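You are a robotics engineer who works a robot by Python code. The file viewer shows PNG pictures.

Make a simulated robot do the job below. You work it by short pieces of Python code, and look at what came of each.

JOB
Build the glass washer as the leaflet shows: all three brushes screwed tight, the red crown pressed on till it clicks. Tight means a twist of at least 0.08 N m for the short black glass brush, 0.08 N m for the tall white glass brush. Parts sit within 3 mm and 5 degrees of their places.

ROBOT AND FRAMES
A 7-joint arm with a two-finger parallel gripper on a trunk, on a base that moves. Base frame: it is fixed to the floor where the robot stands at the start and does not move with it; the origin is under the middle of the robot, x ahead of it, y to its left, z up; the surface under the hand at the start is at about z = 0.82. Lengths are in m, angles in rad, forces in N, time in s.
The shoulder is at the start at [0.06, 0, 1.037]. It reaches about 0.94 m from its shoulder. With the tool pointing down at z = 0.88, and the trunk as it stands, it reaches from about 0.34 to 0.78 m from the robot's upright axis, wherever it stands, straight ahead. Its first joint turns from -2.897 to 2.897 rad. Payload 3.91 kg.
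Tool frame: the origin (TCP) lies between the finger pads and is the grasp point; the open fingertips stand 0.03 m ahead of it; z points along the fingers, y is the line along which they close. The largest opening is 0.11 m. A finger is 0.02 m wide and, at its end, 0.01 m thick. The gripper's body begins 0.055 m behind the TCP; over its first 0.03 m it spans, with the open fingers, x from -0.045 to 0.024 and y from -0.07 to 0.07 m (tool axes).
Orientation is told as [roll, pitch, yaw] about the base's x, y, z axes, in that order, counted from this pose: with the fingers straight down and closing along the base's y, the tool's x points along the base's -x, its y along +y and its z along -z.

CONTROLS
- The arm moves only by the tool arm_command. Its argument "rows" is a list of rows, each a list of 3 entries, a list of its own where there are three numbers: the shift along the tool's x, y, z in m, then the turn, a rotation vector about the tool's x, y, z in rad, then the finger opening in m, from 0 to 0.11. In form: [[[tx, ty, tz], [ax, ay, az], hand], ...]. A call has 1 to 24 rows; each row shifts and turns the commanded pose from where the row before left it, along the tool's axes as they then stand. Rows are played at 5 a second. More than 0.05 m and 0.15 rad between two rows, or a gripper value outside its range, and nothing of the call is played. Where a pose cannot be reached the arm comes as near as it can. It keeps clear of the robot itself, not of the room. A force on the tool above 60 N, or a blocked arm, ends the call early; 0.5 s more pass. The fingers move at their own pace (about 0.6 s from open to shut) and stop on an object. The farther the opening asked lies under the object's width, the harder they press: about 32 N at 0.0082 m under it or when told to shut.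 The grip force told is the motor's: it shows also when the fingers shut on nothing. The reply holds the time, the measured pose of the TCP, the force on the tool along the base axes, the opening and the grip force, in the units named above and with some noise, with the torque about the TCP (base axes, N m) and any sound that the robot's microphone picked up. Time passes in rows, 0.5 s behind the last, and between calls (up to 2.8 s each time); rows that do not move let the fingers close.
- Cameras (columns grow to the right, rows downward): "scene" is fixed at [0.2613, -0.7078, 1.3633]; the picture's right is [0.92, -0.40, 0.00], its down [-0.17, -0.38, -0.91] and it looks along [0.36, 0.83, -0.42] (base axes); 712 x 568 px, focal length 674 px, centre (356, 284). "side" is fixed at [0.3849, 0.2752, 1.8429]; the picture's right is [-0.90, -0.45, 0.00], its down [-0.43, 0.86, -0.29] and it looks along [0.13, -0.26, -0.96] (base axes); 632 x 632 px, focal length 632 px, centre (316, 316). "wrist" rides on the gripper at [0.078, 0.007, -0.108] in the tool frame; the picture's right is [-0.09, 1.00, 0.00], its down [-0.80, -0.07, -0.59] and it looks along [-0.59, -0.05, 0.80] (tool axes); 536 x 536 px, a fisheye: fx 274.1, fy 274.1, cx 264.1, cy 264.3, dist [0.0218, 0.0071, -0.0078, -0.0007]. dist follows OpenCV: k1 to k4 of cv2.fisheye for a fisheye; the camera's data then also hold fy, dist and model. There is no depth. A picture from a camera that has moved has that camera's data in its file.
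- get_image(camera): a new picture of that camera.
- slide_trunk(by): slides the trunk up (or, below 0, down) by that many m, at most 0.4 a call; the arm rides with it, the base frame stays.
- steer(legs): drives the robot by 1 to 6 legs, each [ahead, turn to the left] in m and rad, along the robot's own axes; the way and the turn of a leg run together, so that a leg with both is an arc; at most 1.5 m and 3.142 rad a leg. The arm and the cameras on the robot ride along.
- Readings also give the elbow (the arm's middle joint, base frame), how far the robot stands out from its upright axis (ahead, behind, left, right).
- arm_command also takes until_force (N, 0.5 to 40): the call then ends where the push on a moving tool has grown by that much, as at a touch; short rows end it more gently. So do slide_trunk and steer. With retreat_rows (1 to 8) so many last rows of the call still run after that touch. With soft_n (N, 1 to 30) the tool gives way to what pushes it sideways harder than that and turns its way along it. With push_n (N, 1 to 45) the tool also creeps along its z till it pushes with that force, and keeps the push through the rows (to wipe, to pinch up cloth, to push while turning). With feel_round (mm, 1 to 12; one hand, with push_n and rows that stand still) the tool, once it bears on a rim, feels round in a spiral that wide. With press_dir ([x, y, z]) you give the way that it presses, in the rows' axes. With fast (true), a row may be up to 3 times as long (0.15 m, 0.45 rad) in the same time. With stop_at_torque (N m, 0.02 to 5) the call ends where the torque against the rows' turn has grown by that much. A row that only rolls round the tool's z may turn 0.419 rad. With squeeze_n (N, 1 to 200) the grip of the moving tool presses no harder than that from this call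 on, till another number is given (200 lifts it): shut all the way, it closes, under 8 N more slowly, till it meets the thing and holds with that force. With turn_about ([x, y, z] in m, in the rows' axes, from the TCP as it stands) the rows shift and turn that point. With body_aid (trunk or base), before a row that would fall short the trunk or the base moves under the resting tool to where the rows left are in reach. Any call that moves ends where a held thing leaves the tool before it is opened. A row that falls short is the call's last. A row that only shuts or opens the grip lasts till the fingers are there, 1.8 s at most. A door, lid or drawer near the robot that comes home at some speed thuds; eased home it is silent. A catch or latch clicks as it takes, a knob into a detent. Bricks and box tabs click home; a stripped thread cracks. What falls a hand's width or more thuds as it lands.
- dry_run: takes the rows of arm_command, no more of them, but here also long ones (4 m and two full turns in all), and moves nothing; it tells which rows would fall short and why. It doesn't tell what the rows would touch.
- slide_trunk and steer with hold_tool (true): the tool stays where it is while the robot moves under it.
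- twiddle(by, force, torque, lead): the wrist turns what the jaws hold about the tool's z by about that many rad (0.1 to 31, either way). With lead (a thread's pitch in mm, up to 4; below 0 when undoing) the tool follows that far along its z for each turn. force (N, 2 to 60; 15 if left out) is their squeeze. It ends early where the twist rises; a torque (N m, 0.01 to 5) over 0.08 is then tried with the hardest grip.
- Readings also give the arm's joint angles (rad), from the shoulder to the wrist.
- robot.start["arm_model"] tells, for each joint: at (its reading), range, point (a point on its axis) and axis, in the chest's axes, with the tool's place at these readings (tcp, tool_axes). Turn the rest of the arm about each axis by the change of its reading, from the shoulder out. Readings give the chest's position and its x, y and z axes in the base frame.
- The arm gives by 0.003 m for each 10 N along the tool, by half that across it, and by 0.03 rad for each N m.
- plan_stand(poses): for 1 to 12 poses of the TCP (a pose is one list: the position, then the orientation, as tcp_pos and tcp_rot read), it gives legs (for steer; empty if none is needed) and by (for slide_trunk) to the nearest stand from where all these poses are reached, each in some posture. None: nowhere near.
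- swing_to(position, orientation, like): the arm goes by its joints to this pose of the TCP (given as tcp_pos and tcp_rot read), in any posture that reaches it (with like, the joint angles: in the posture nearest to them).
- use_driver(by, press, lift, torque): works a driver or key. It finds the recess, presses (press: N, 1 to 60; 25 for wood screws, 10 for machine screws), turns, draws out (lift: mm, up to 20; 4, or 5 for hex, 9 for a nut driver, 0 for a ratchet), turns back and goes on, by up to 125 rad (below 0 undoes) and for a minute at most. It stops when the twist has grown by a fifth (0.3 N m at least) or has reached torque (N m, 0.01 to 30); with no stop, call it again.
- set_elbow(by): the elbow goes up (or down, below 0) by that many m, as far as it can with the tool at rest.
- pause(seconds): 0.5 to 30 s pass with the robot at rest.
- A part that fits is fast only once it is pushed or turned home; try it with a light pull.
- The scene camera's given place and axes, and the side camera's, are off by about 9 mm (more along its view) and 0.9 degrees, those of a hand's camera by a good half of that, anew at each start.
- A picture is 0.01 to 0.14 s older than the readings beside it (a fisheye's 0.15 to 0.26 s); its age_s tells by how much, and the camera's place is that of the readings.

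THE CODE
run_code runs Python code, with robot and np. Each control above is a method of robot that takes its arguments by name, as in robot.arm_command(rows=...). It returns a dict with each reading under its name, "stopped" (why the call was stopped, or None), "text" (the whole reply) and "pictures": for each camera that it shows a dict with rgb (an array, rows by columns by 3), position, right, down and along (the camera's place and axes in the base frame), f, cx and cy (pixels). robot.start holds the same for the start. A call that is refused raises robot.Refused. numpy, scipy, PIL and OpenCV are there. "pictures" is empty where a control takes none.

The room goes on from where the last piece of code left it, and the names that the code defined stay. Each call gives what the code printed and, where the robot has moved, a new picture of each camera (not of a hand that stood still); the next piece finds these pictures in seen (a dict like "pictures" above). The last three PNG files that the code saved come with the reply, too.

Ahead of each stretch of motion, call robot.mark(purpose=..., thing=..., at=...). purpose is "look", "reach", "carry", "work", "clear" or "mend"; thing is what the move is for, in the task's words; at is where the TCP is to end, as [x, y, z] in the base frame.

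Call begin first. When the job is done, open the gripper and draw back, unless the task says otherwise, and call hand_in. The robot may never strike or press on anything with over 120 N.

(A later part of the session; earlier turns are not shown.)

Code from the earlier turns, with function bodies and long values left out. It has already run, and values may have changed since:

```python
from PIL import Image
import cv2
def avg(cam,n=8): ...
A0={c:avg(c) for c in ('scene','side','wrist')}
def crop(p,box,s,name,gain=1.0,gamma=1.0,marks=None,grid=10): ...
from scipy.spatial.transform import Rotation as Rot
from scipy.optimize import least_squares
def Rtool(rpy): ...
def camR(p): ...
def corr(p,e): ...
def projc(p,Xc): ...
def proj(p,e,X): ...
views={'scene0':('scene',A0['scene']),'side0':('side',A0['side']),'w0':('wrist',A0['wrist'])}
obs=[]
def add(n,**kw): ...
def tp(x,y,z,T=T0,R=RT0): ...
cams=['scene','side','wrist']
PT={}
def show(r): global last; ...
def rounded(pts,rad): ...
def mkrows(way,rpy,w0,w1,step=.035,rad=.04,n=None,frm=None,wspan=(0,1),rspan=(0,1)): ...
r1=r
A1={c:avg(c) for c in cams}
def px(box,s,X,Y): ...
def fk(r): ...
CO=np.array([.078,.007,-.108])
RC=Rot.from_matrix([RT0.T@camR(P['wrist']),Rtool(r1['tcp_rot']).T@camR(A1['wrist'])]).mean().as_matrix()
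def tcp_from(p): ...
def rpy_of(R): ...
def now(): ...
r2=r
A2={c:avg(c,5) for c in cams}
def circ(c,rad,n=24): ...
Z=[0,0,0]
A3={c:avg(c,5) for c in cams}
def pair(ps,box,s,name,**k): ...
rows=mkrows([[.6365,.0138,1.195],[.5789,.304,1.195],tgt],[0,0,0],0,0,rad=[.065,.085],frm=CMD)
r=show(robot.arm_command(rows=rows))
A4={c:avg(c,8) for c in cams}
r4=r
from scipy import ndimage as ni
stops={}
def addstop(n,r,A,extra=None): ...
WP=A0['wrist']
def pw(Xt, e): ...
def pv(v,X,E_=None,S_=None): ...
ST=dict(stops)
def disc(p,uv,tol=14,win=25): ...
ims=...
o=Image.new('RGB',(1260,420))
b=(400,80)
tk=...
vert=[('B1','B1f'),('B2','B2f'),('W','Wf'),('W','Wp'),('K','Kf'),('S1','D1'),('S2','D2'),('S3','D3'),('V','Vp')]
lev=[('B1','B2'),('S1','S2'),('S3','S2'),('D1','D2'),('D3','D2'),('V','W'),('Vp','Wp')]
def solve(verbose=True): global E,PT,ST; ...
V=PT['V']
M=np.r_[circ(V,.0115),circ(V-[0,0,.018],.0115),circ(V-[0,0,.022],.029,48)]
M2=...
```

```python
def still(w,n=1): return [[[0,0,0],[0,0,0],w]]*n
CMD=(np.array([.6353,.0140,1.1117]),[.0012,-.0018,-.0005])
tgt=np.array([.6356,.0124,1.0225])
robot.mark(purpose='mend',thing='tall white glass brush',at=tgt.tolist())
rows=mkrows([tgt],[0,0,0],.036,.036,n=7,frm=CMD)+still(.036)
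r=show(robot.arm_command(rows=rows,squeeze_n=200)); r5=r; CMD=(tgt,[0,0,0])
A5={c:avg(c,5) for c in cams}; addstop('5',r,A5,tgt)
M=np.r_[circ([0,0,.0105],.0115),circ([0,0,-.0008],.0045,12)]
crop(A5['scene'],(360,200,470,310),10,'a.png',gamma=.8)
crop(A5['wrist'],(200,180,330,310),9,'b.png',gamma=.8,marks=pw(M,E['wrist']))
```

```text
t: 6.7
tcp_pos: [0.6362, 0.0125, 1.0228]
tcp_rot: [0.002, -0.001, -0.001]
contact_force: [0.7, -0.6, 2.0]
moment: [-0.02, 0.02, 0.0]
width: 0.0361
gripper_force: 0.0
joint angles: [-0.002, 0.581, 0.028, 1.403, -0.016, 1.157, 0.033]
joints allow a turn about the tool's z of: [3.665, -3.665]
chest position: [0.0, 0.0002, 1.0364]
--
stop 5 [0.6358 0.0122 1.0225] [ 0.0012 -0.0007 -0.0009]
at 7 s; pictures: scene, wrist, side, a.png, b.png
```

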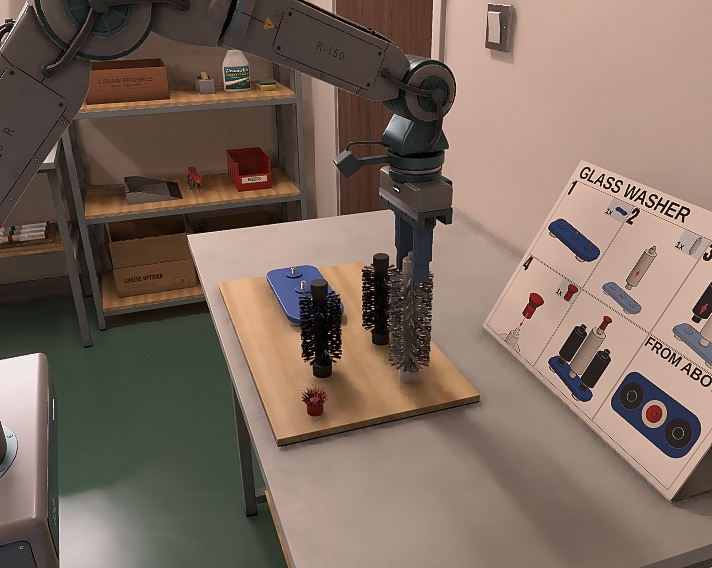

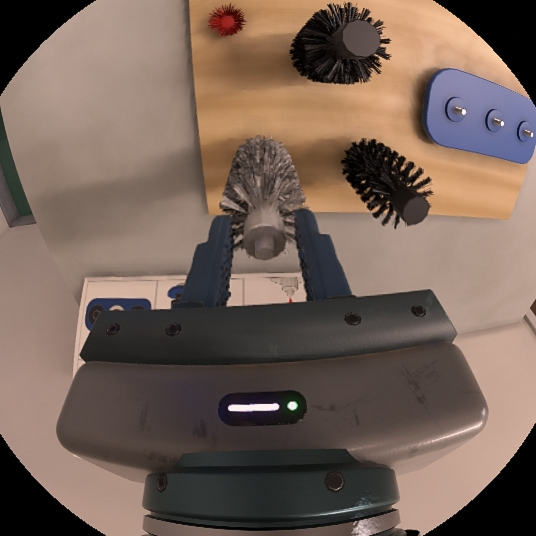

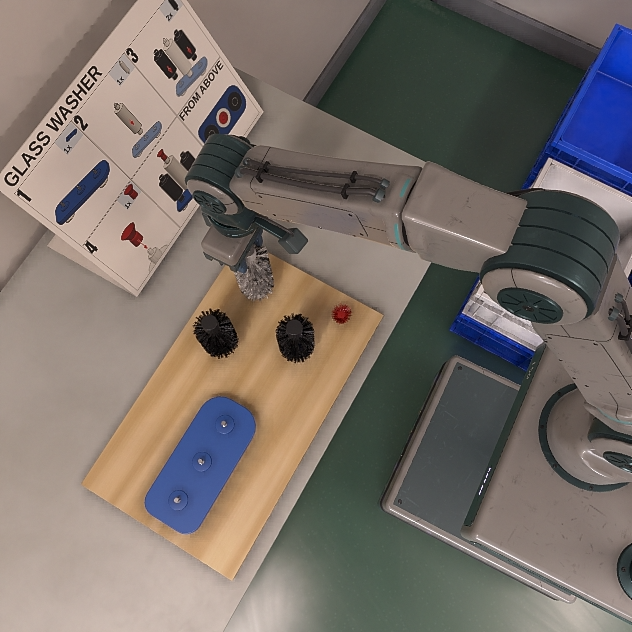

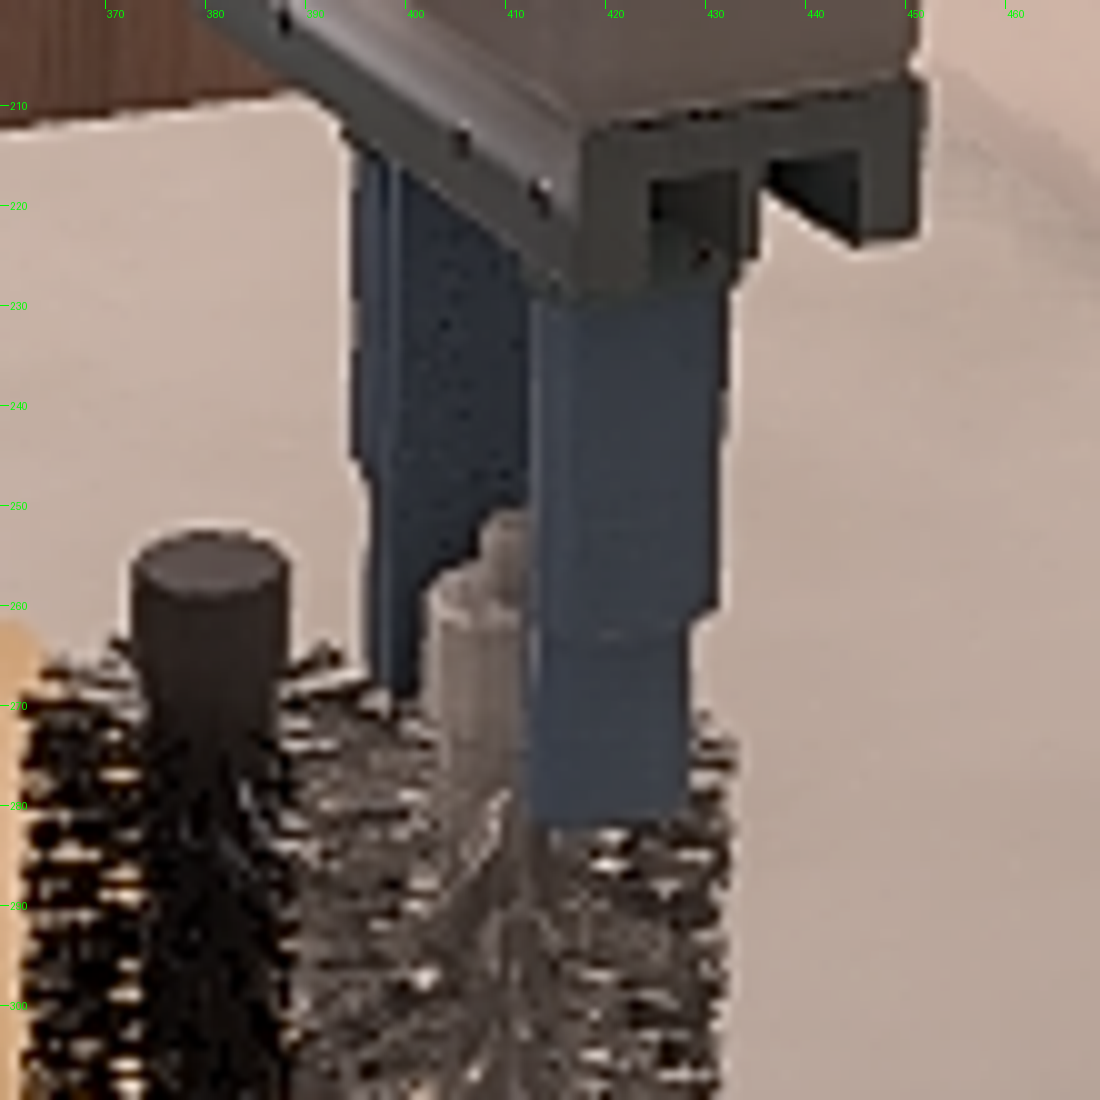

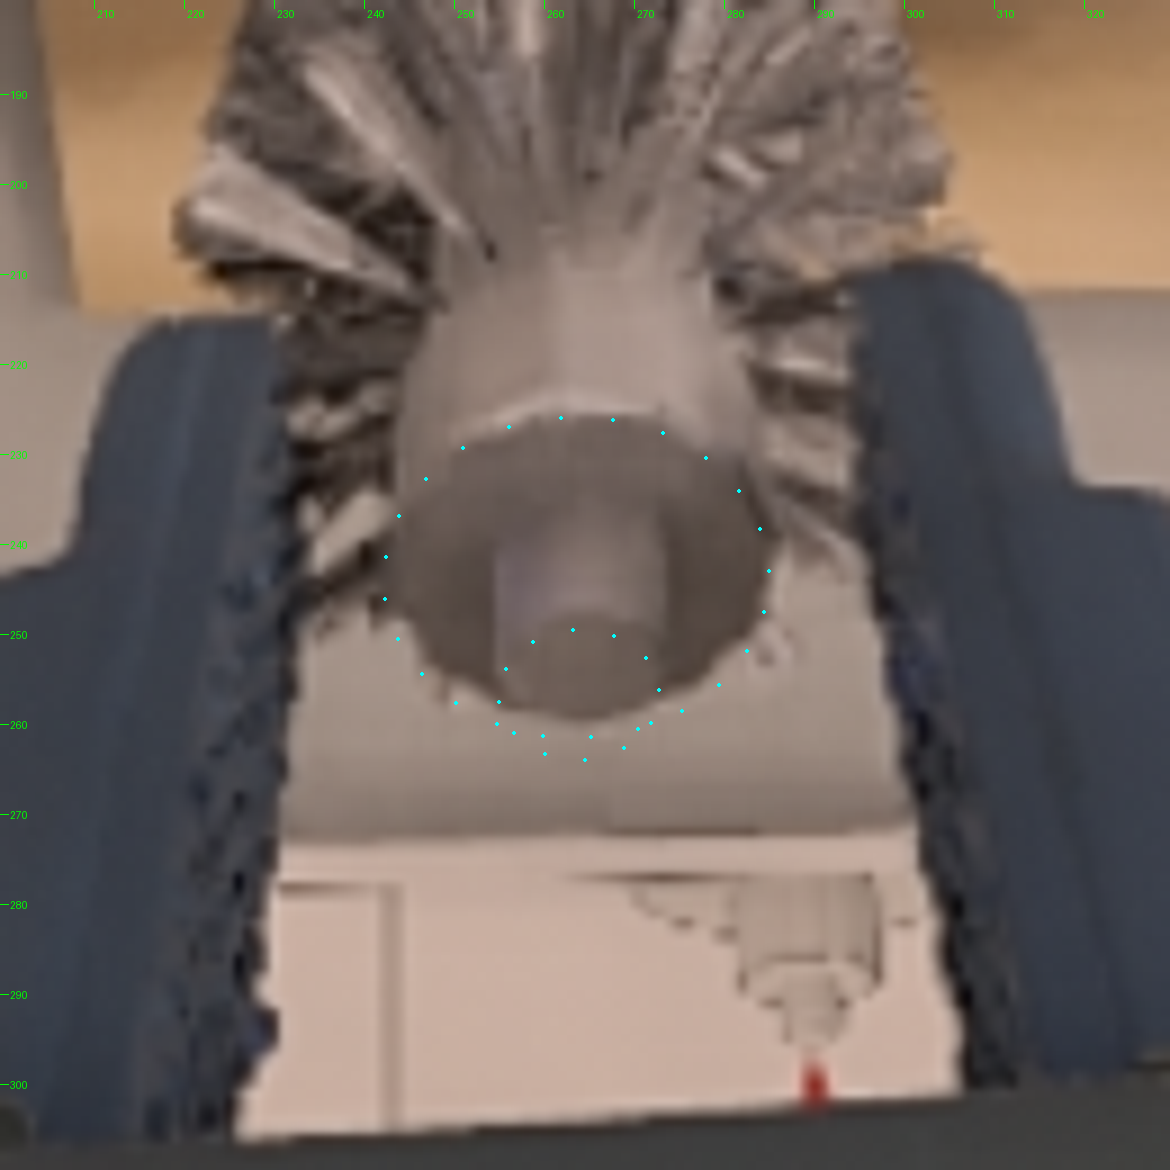

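```python
r=show(robot.arm_command(rows=[[[.0006,0,-.0012],Z,.03]]+still(0.,4))); r6=r
A6={c:avg(c,5) for c in cams}
r=show(robot.arm_command(rows=[[[0,0,-.001],Z,0.],[[0,0,-.002],Z,0.],[[0,0,-.002],Z,0.]]+still(0.,3))); r7=r
CMD=(np.array([.6350,.0124,1.0287]),[0,0,0])
A7={c:avg(c,5) for c in cams}
pair([A6['wrist'],A7['wrist']],(205,125,325,275),6,'a.png',gamma=.8)
pair([A6['scene'],A7['scene']],(370,230,450,395),7,'b.png',gamma=.8)
```

```text
t: 8.0
tcp_pos: [0.6363, 0.0116, 1.0239]
tcp_rot: [-0.002, 0.001, -0.003]
contact_force: [-1.0, -0.3, -0.5]
mean force: [-0.05, -0.15, 0.01]
moment: [-0.07, 0.01, 0.03]
width: 0.0227
gripper_force: 31.9
joint angles: [-0.003, 0.579, 0.026, 1.403, -0.017, 1.159, 0.035]
joints allow a turn about the tool's z of: [3.665, -3.665]
chest position: [0.0001, 0.0002, 1.0364]
--
t: 9.3
tcp_pos: [0.6342, 0.0126, 1.03]
tcp_rot: [-0.001, 0.001, -0.003]
contact_force: [0.6, 0.3, -0.8]
mean force: [-0.17, -0.06, -0.78]
moment: [-0.03, -0.03, 0.02]
width: 0.0227
gripper_force: 32.1
joint angles: [-0.003, 0.574, 0.028, 1.396, -0.016, 1.169, 0.033]
joints allow a turn about the tool's z of: [3.665, -3.665]
chest position: [0.0001, 0.0002, 1.0364]
--
at 9 s; pictures: scene, wrist, side, a.png, b.png
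```

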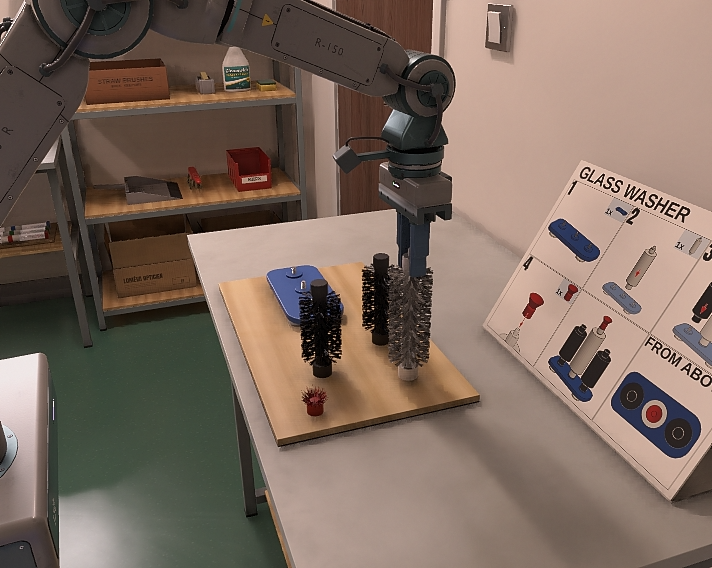

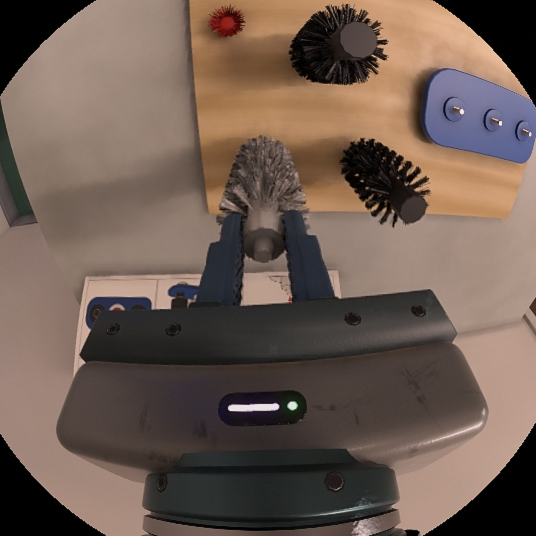

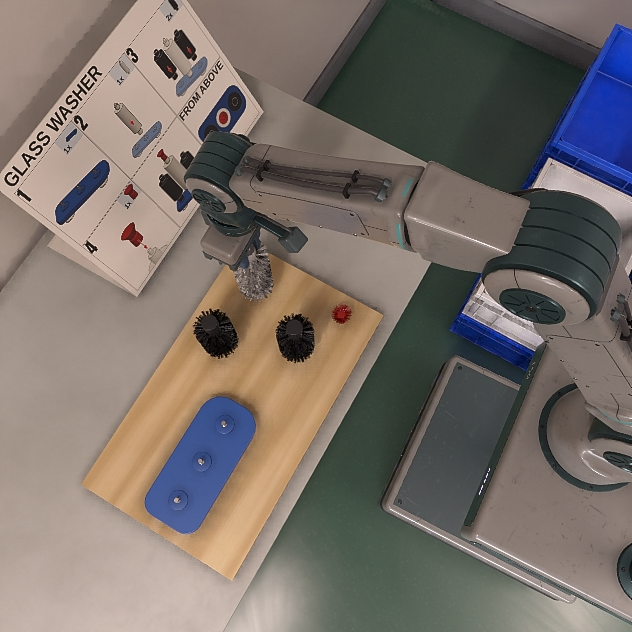

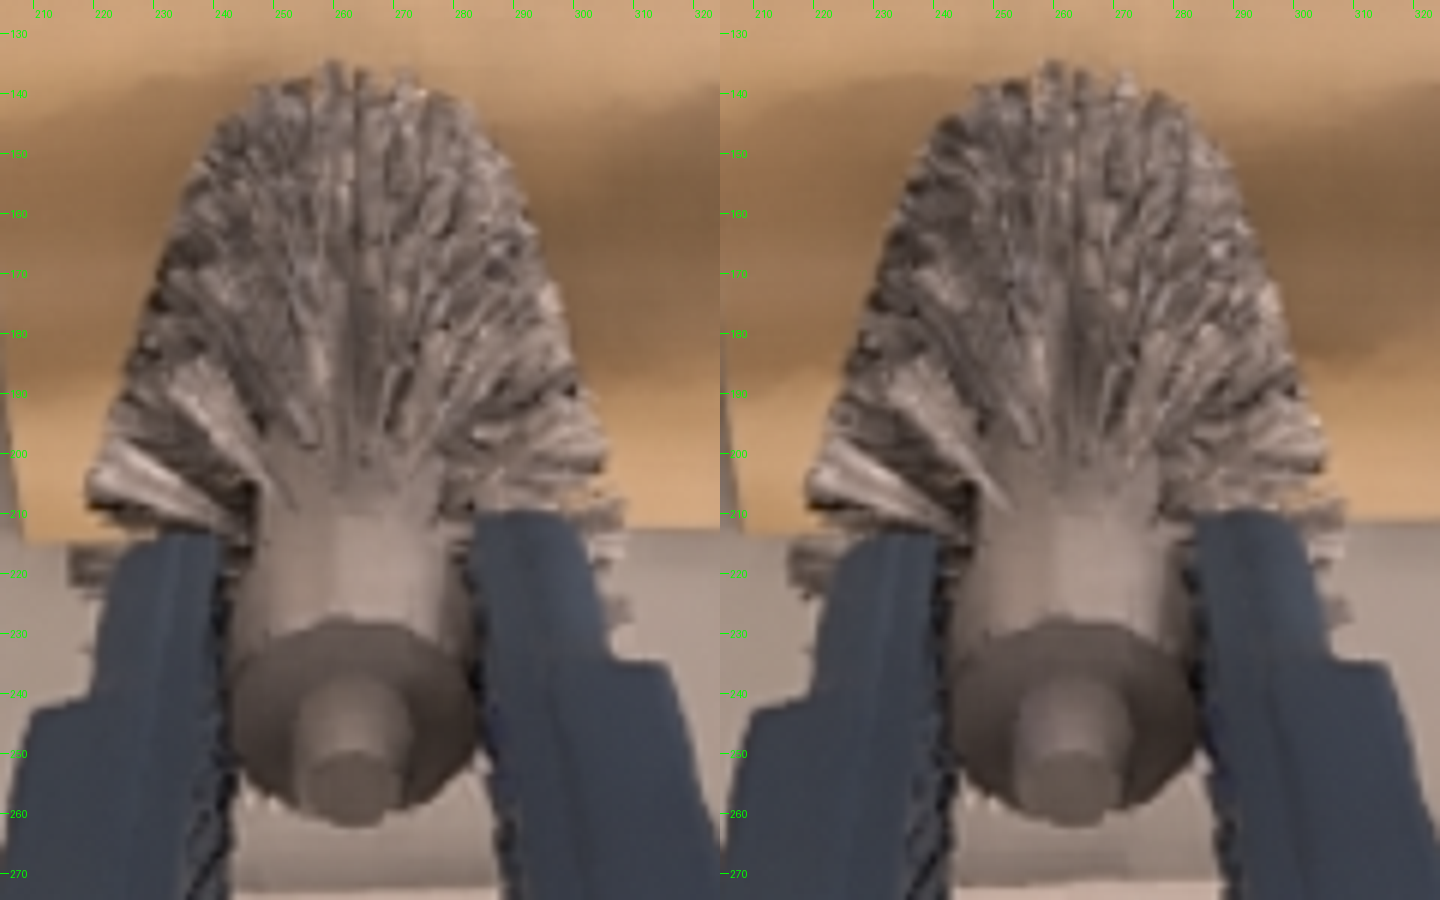

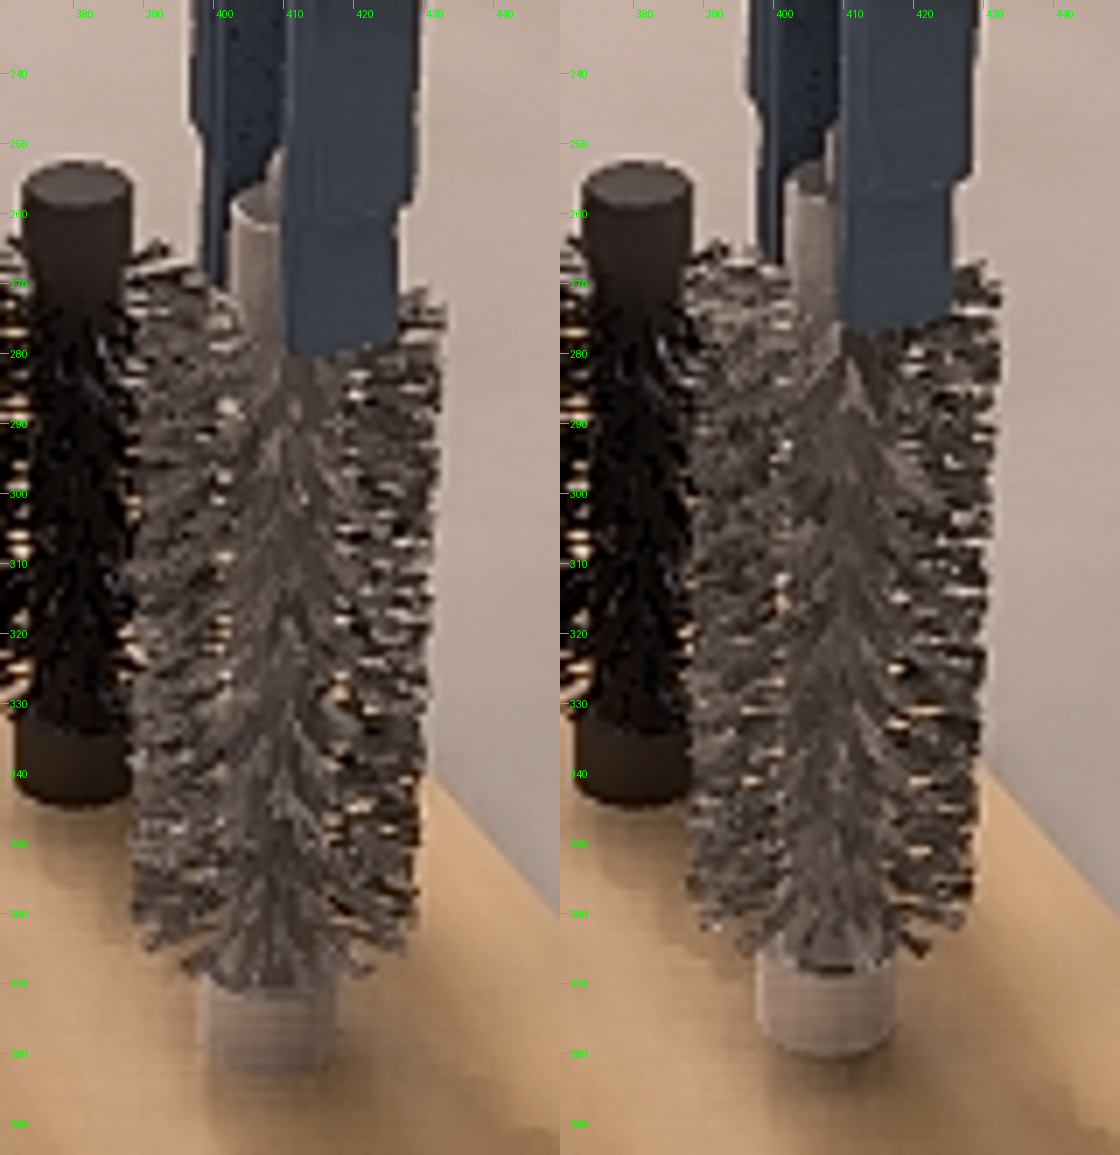

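```python
import inspect
def blob(p,uv,rad=3.2):
    a=p['rgb'].min(2); uv=np.array(uv,float); yy,xx=np.mgrid[:a.shape[0],:a.shape[1]]
    for i in range(5):
        m=np.hypot(xx-uv[0],yy-uv[1])<rad; w=np.clip(a-(a[m].max()*.8),0,None)*m
        uv=np.array([(w*xx).sum(),(w*yy).sum()])/w.sum()
    return uv
addstop('7',r7,A7,CMD[0])
for v in('w5','w7'):
    for n in('S1','S2','S3'):
        u=pv(v,PT[n])[0]; q=blob(views[v][1],u); print(v,n,q-u); add(n,**{v:q})
    for n in('B1','B2','K'):
        u=pv(v,PT[n])[0]; q,rr=disc(views[v][1],u,18); print(v,n,q-u,rr); add(n,**{v:q})
# pictures taken straight after a move lag behind the readings: give them their own, looser stops
SG={}
for k in('1','2','4'):
    stops[k+'s']=stops[k]; SG[k]=[.0005,.0004,.003]
tk=[(v,s+'s' if (v!='w' and s in '124') else s,X,uv,sg) for v,s,X,uv,sg in tk]
tk.append(('scene0','7',(0,-.0214,.03),px((370,230),7,901-560,325),.7))
def solve(verbose=True):
    global E,PT,ST
    names=sorted({o[0] for o in obs}); sn=list(stops); k0=19+6*len(sn)
    x0=np.r_[np.concatenate([E[c] for c in cams]),np.zeros(k0-18),np.concatenate([PT.get(n,[.6,.1,.9]) for n in names])]
    def un(x):
        S={s:(stops[s][0]+x[19+6*i:22+6*i],Rot.from_rotvec(x[22+6*i:25+6*i]).as_matrix()@stops[s][1]) for i,s in enumerate(sn)}
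        return {c:x[6*i:6*i+6] for i,c in enumerate(cams)},S,{n:x[k0+3*i:k0+3+3*i] for i,n in enumerate(names)}
    ob=sorted(obs,key=lambda o:o[1]); vs=sorted({o[1] for o in ob})
    sg_=np.concatenate([list(SG.get(s,[.0004]*3))+[.0012]*3 for s in sn])
    def f(x):
        E,S,Q=un(x); r=[]
        for v in vs:
            oo=[o for o in ob if o[1]==v]
            r+=list(((pv(v,np.array([Q[o[0]] for o in oo]),E,S)-np.array([o[2] for o in oo]))/.3).ravel())
        for v,s,X,uv,sg in tk:
            X=np.array(X)+[0,np.sign(X[1])*x[18],0]
            r+=list(((pw(X,E['wrist']) if v=='w' else pv(v,S[s][0]+S[s][1]@X,E,S))[0]-uv)/sg)
        r.append(x[18]/.0005)
        for c,k in zip(cams,(1,1,.55)): r+=list(E[c]/(k*np.array([.005,.005,.009,.012,.012,.012])))
        r+=list(x[19:k0]/sg_)
        zs=[Q[n][2] for n in('C1','C2','C3','C4','B1f','B2f','Wf','Kf')]
        r+=list((np.array(zs)-np.mean(zs))/.0002)
        for a,b in vert: r+=list((Q[a]-Q[b])[:2]/.0002)
        for a,b in lev: r.append((Q[a]-Q[b])[2]/.0001)
        r+=list((Q['S1']+Q['S3']-2*Q['S2'])[:2]/.0001)
        return np.array(r)
    s=least_squares(f,x0,x_scale=.01,loss='soft_l1',f_scale=2); E,ST,PT=un(s.x)
    sd=np.sqrt(np.diag(np.linalg.inv(s.jac.T@s.jac)))
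    print('cost',2*s.cost,len(s.fun)-len(x0),'gap',s.x[18])
    if verbose:
        for c in cams: print(c,E[c].round(4))
        for k in sn: print('stop',k,ST[k][0],rpy_of(ST[k][1]),(1e3*(ST[k][0]-stops[k][0])).round(1))
        for i,n in enumerate(names): print(n,PT[n].round(4),(sd[k0+3*i:k0+3+3*i]*1e3).round(1))
        for i,o in enumerate(ob):
            rr=s.fun[2*i:2*i+2]*.3
            if np.abs(rr).max()>.7: print('res',o[:2],rr.round(2))
        print(s.fun[2*len(ob):2*len(ob)+2*len(tk)].round(1))
solve()
```

```text
stop 7 [0.635  0.0126 1.0288] [ 0.      0.0004 -0.0014]
w5 S1 [-1.0002 -0.1266]
w5 S2 [-0.9534 -0.2692]
w5 S3 [-0.9679 -0.153 ]
w5 B1 [-1.2931  0.4749] 17.844028637704636
w5 B2 [-1.1903 -1.5943] 12.702882268496996
w5 K [0.249  0.7838] 5.583410649247018
w7 S1 [ 0.6021 -0.1456]
w7 S2 [0.6153 0.0299]
w7 S3 [0.3598 0.104 ]
w7 B1 [ 0.3031 -0.7528] 17.57554693810359
w7 B2 [0.3666 0.1217] 12.519893153602807
w7 K [-0.6001 -0.2795] 5.515295866808824
cost 143.43350627461726 186 gap 0.0006699368748109136
scene [ 0.0046  0.0005  0.0095 -0.0144 -0.0226  0.0032]
side [ 0.0003 -0.0006 -0.0087 -0.0075 -0.0092 -0.0025]
wrist [-0.0025 -0.     -0.0048 -0.0208  0.018   0.0008]
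stop 0 [ 0.4415 -0.0165  1.0877] [-0.0005  0.0003 -0.0012] [-0.   0.4  0. ]
stop 1 [0.6332 0.0104 1.0601] [ 0.0022  0.001  -0.0009] [ 0.2 -0.1 -0.2]
stop 2 [0.6358 0.0142 1.0259] [ 0.0007  0.0011 -0.0009] [-0.4  0.   2.1]
stop 4 [0.6355 0.0139 1.1096] [ 0.0014 -0.0015 -0.0006] [ 0.2 -0.5 -2.1]
stop 5 [0.6357 0.0123 1.0242] [ 0.0013  0.0002 -0.0009] [-0.1  0.1  1.6]
stop 7 [0.6351 0.0127 1.0281] [-0.0003  0.0001 -0.0015] [ 0.1  0.1 -0.7]
stop 1s [0.6331 0.0104 1.0603] [ 0.0008  0.001  -0.0013] [ 0.  -0.1 -0.1]
stop 2s [0.6362 0.0142 1.0238] [ 0.0011  0.0018 -0.0017] [-0.1 -0.  -0.1]
stop 4s [0.6353 0.0144 1.1117] [ 0.0023 -0.0019 -0.0003] [0. 0. 0.]
B1 [0.5287 0.0751 0.9729] [0.4 0.4 0.6]
B1f [0.5286 0.0751 0.8298] [0.5 0.5 0.9]
B2 [0.6413 0.1235 0.9729] [0.5 0.5 0.6]
B2f [0.6414 0.1236 0.8299] [0.6 0.5 0.9]
C1 [ 0.4271 -0.0438  0.8298] [0.7 0.7 0.9]
C2 [ 0.7059 -0.0606  0.8298] [0.7 0.5 0.9]
C3 [0.7334 0.4191 0.8298] [1.2 1.5 0.9]
C4 [0.4543 0.4346 0.8298] [1.2 1.5 0.9]
D1 [0.5728 0.2368 0.8544] [0.7 0.8 0.9]
D2 [0.5766 0.3029 0.8544] [0.8 1.  0.9]
D3 [0.5803 0.369  0.8544] [1.  1.3 0.9]
K [ 0.4889 -0.0078  0.8484] [0.5 0.5 0.8]
Kf [ 0.4888 -0.0077  0.8298] [0.6 0.5 0.9]
S1 [0.5729 0.2368 0.867 ] [0.7 0.8 0.8]
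S2 [0.5766 0.3029 0.867 ] [0.8 1.  0.8]
S3 [0.5804 0.3689 0.867 ] [1.  1.3 0.8]
V [0.6351 0.0123 1.0122] [0.4 0.4 0.5]
Vp [0.6352 0.0123 1.0234] [0.4 0.4 0.5]
W [0.6356 0.0137 1.0122] [0.4 0.3 0.5]
Wf [0.6355 0.0137 0.8297] [0.4 0.4 0.9]
Wp [0.6356 0.0138 1.0234] [0.4 0.3 0.5]
res ('S3', 'scene0') [ 0.55 -1.12]
res ('S3', 'w0') [ 0.85 -0.02]
[ 0.3 -0.7  0.5  0.   0.1 -0.4 -0.5  0.2  0.7 -0.9  0.6 -0.1  0.1 -0.8  0.3 -0.6 -0.3 -0.2  0.  -0.  -0.2 -0.6 -0.3 -0.   0.4 -0.5 -0.7  0.1  0.9
 -0.1]
at 9 s; pictures: none, as the robot has not moved
```

```python
def mkrows(way,rpy,w0,w1,step=.035,rad=.04,n=None,frm=None,wspan=(0,1),rspan=(0,1),ramp=4):
    p0,r0=CMD if frm is None else frm
    C=rounded([p0]+list(way),rad); s=np.r_[0,np.cumsum(np.linalg.norm(np.diff(C,axis=0),axis=1))]
    Ra,Rb=Rtool(r0),Rtool(rpy); rv=Rot.from_matrix(Ra.T@Rb).as_rotvec()
    if n is None: n=int(min(22,max(np.ceil(s[-1]/step),np.ceil(np.linalg.norm(rv)/.12/(rspan[1]-rspan[0])))+ramp))
    v=np.minimum(1,(np.minimum(np.arange(1,n+1),np.arange(n,0,-1))-.5)/ramp); u=np.cumsum(v)/v.sum()
    rows=[];p=np.array(p0);R=Ra
    global PATH; PATH=[p]
    for t in u:
        q=np.array([np.interp(t*s[-1],s,C[:,k]) for k in range(3)]); PATH.append(q)
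        Rq=Ra@Rot.from_rotvec(rv*np.clip((t-rspan[0])/(rspan[1]-rspan[0]),0,1)).as_matrix()
        w=w0+(w1-w0)*np.clip((t-wspan[0])/(wspan[1]-wspan[0]),0,1)
        rows.append([(R.T@(q-p)).tolist(),Rot.from_matrix(R.T@Rq).as_rotvec().tolist(),float(w)]); p,R=q,Rq
    PATH=np.array(PATH)
    return rows
tgt=np.array([.5766,.3028,1.069])
rows=mkrows([[.635,.0124,1.197],[.5766,.3028,1.197],tgt],[0,0,0],0,0,rad=[.065,.085])
for q in PATH: 
    d=min(np.linalg.norm((q-PT[k])[:2]) for k in('B1','B2')); 
    assert d>.075 or q[2]-.194>.99,q
robot.mark(purpose='carry',thing='tall white glass brush',at=[.5766,.3028,1.058])
r=show(robot.arm_command(rows=rows+still(0.,2))); CMD=(tgt,[0,0,0]); r8=r
A8={c:avg(c,8) for c in cams}; addstop('8',r,A8,tgt)
pair([A7['wrist'],A8['wrist']],(185,105,345,275),5,'a.png',gamma=.8)
crop(A8['scene'],(265,235,345,305),14,'b.png',gamma=.8)
crop(A8['side'],(120,400,270,540),7,'c.png',gamma=.8)
```

```text
t: 13.8
tcp_pos: [0.5761, 0.303, 1.0689]
tcp_rot: [-0.001, 0.001, -0.003]
contact_force: [0.5, -1.0, -0.3]
mean force: [0.14, -0.13, -0.97]
moment: [0.01, 0.0, -0.02]
width: 0.0227
gripper_force: 32.2
joint angles: [-0.473, 0.616, 0.096, 1.213, -0.058, 1.314, 0.567]
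joints allow a turn about the tool's z of: [2.793, -4.014]
chest position: [0.0001, 0.0003, 1.0364]
--
stop 8 [0.5762 0.3027 1.0687] [-0.0003  0.0012 -0.0024]
at 14 s; pictures: scene, wrist, side, a.png, b.png, c.png
```

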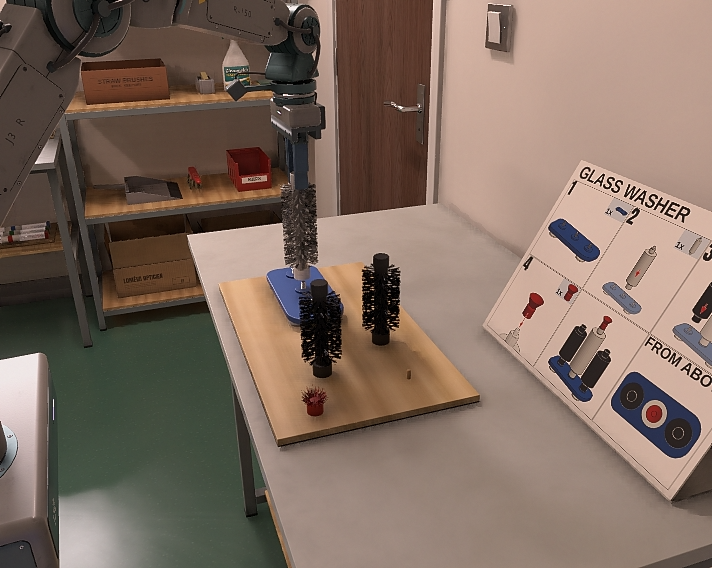

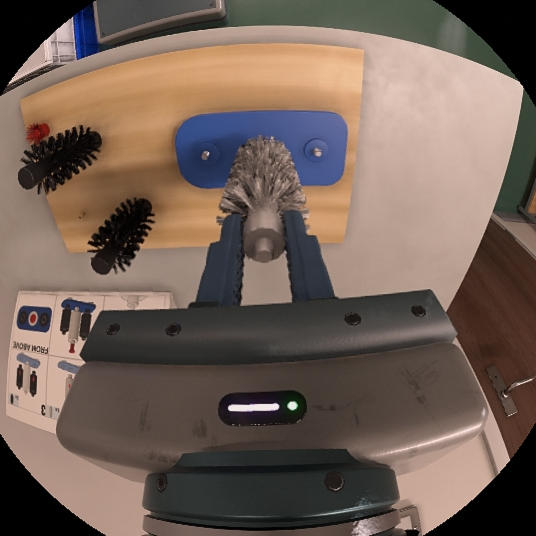

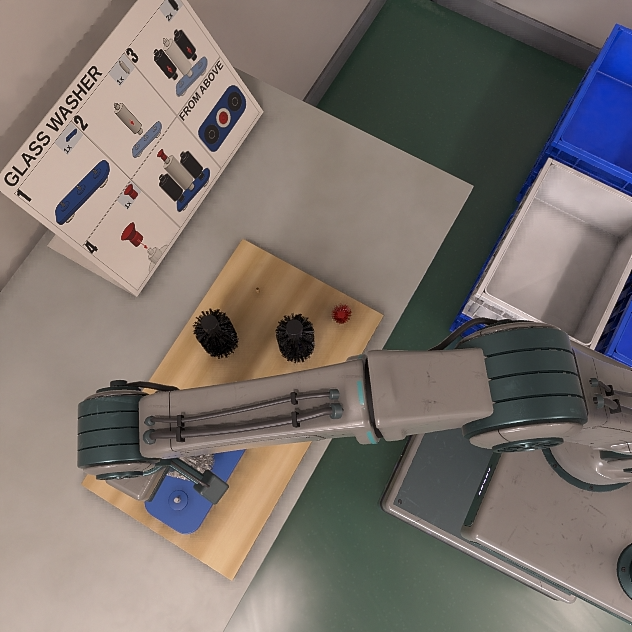

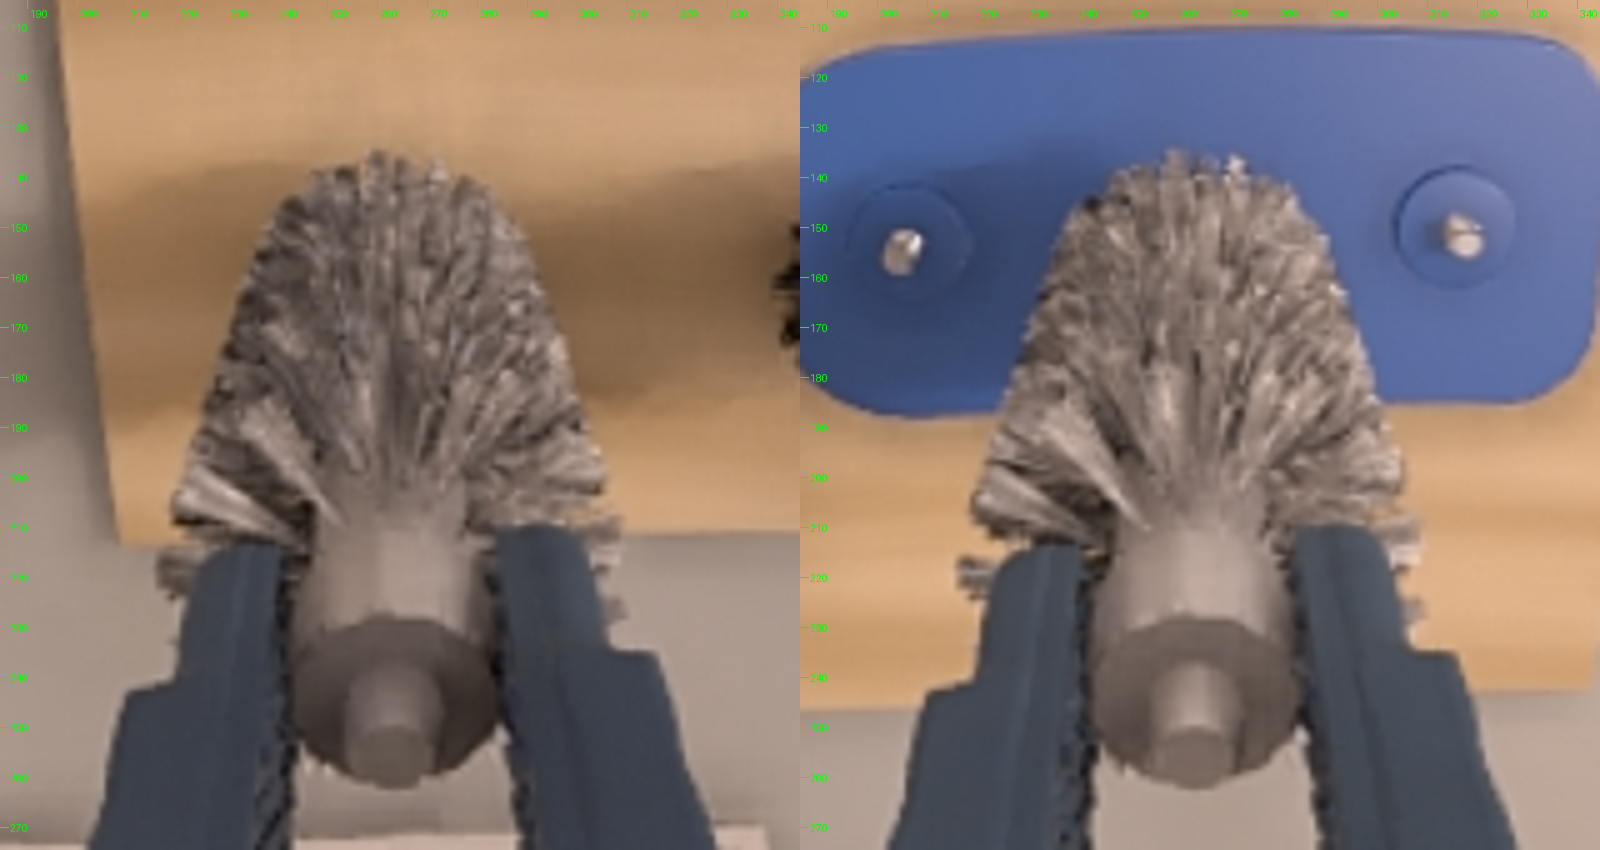

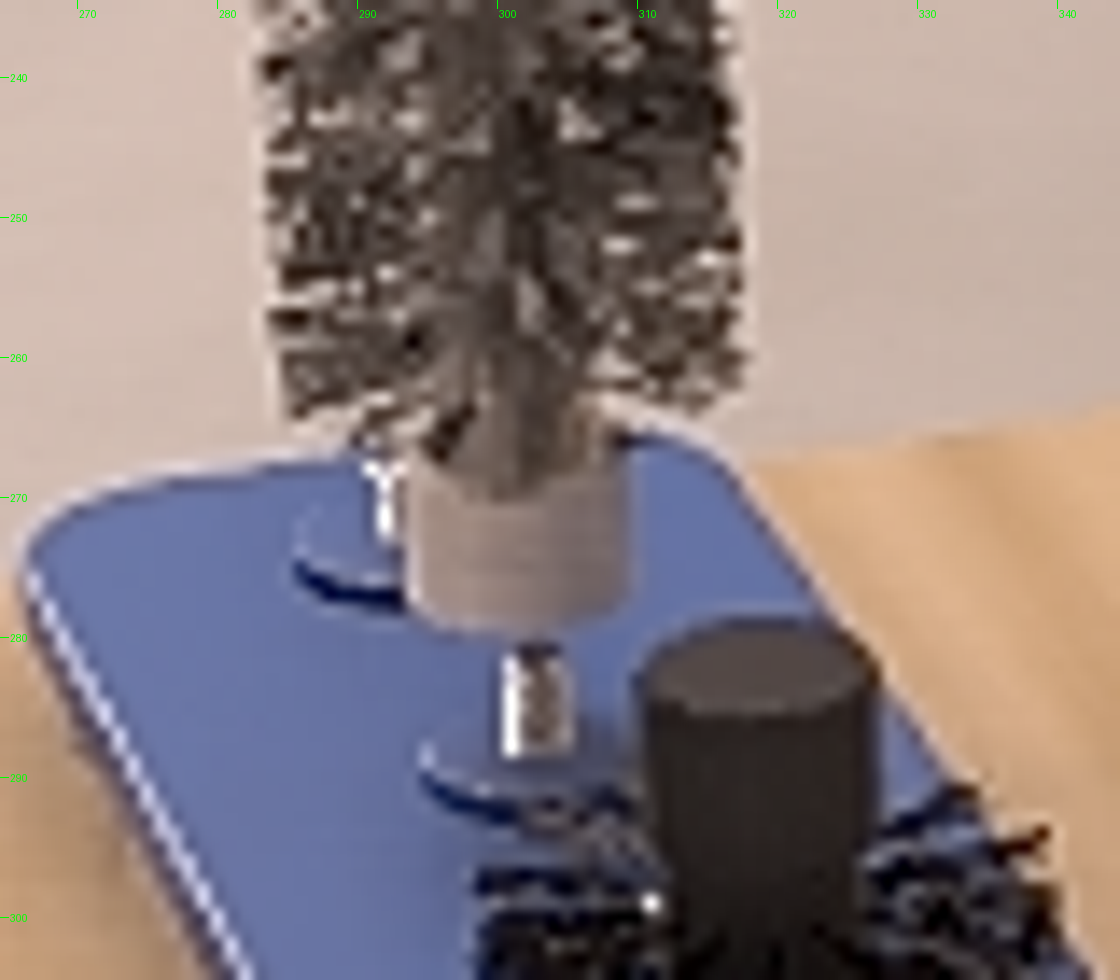

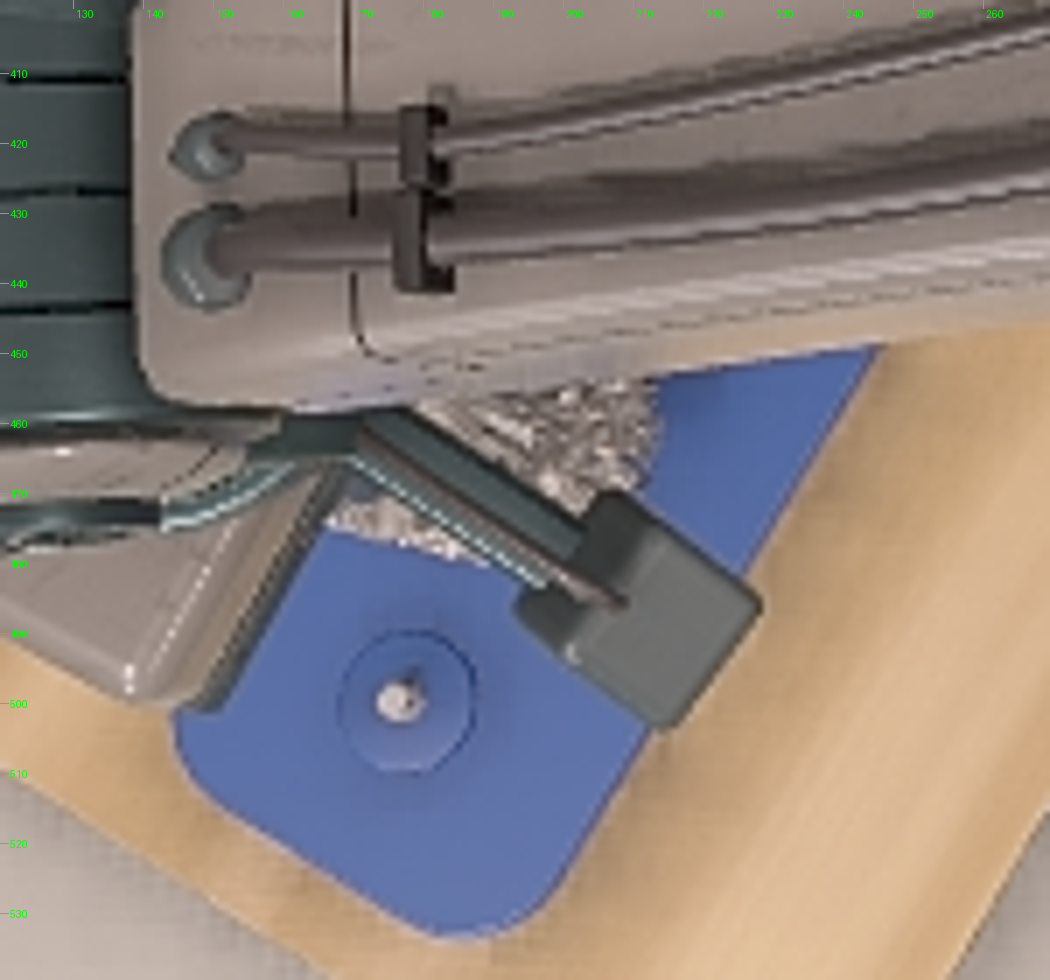

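```python
def tiles(items,name,h=15,s=14,cols=4,gamma=.8):
    ims=[]
    for it in items:
        p,uv=it[:2]; x,y=int(round(uv[0])),int(round(uv[1])); 
        ims.append(crop(p,(x-h,y-h,x+h,y+h),s,None,gamma=gamma,marks=it[2] if len(it)>2 else [uv],grid=5))
    w=2*h*s; o=Image.new('RGB',(w*min(cols,len(ims)),w*((len(ims)-1)//cols+1)))
    for i,m in enumerate(ims): o.paste(m,(w*(i%cols),w*(i//cols)))
    o.save(name)
L=('C1','C2','C3','C4','B1','B2','K','Wf')
for n in L+('S1','S3','D1','D3'): print(n,pv('w8',PT[n])[0])
tiles([(A8['wrist'],pv('w8',PT[n])[0]) for n in L],'a.png',h=14,s=13)
tiles([(A8['wrist'],pv('w8',PT['D'+k])[0],pv('w8',np.r_[circ(PT['D'+k],.0155),circ(PT['S'+k],.0035,8)])) for k in '13'],'b.png',h=18,s=20)
for n in('B1','B2'): print(n,disc(A8['wrist'],pv('w8',PT[n])[0],14,20))
T,R=stops['8']; F=T+R@[0,0,.1939]; T7,R7=ST['7']; F7=T7+R7@[0,0,.1939]
print(F,F7)
tiles([(A8['scene'],pv('scene0',F)[0],pv('scene0',np.r_[circ(F,.0135),circ(PT['S2'],.004,8),circ(PT['D2'],.0155)])),(A7['scene'],pv('scene0',F7)[0],pv('scene0',circ(F7,.0135))),(A8['scene'],pv('scene0',PT['Wf'])[0],pv('scene0',[PT['Wf'],PT['Wf']+[0,0,.012]])),(A8['side'],pv('side0',PT['Wf'])[0],pv('side0',[PT['Wf'],PT['Wf']+[0,0,.012]]))],'c.png',h=18,s=18,cols=2)
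```

```text
C1 [ 20.1982 100.258 ]
C2 [ 69.5226 252.4804]
C3 [343.617  242.3713]
C4 [363.2781  49.5806]
B1 [ 26.3101 178.5354]
B2 [100.6768 265.8089]
K [ 37.3884 132.9801]
Wf [ 84.8773 212.7589]
S1 [204.7049 156.4966]
S3 [318.6443 153.2986]
D1 [206.5448 153.6744]
D3 [316.6584 150.6202]
B1 (array([ 29.3627, 176.4602]), np.float64(10.941860259612087))
B2 (array([100.0061, 265.4877]), np.float64(8.120950039478394))
[0.576  0.3027 0.8748] [0.6351 0.0126 0.8342]
at 14 s; pictures: a.png, b.png, c.png
```

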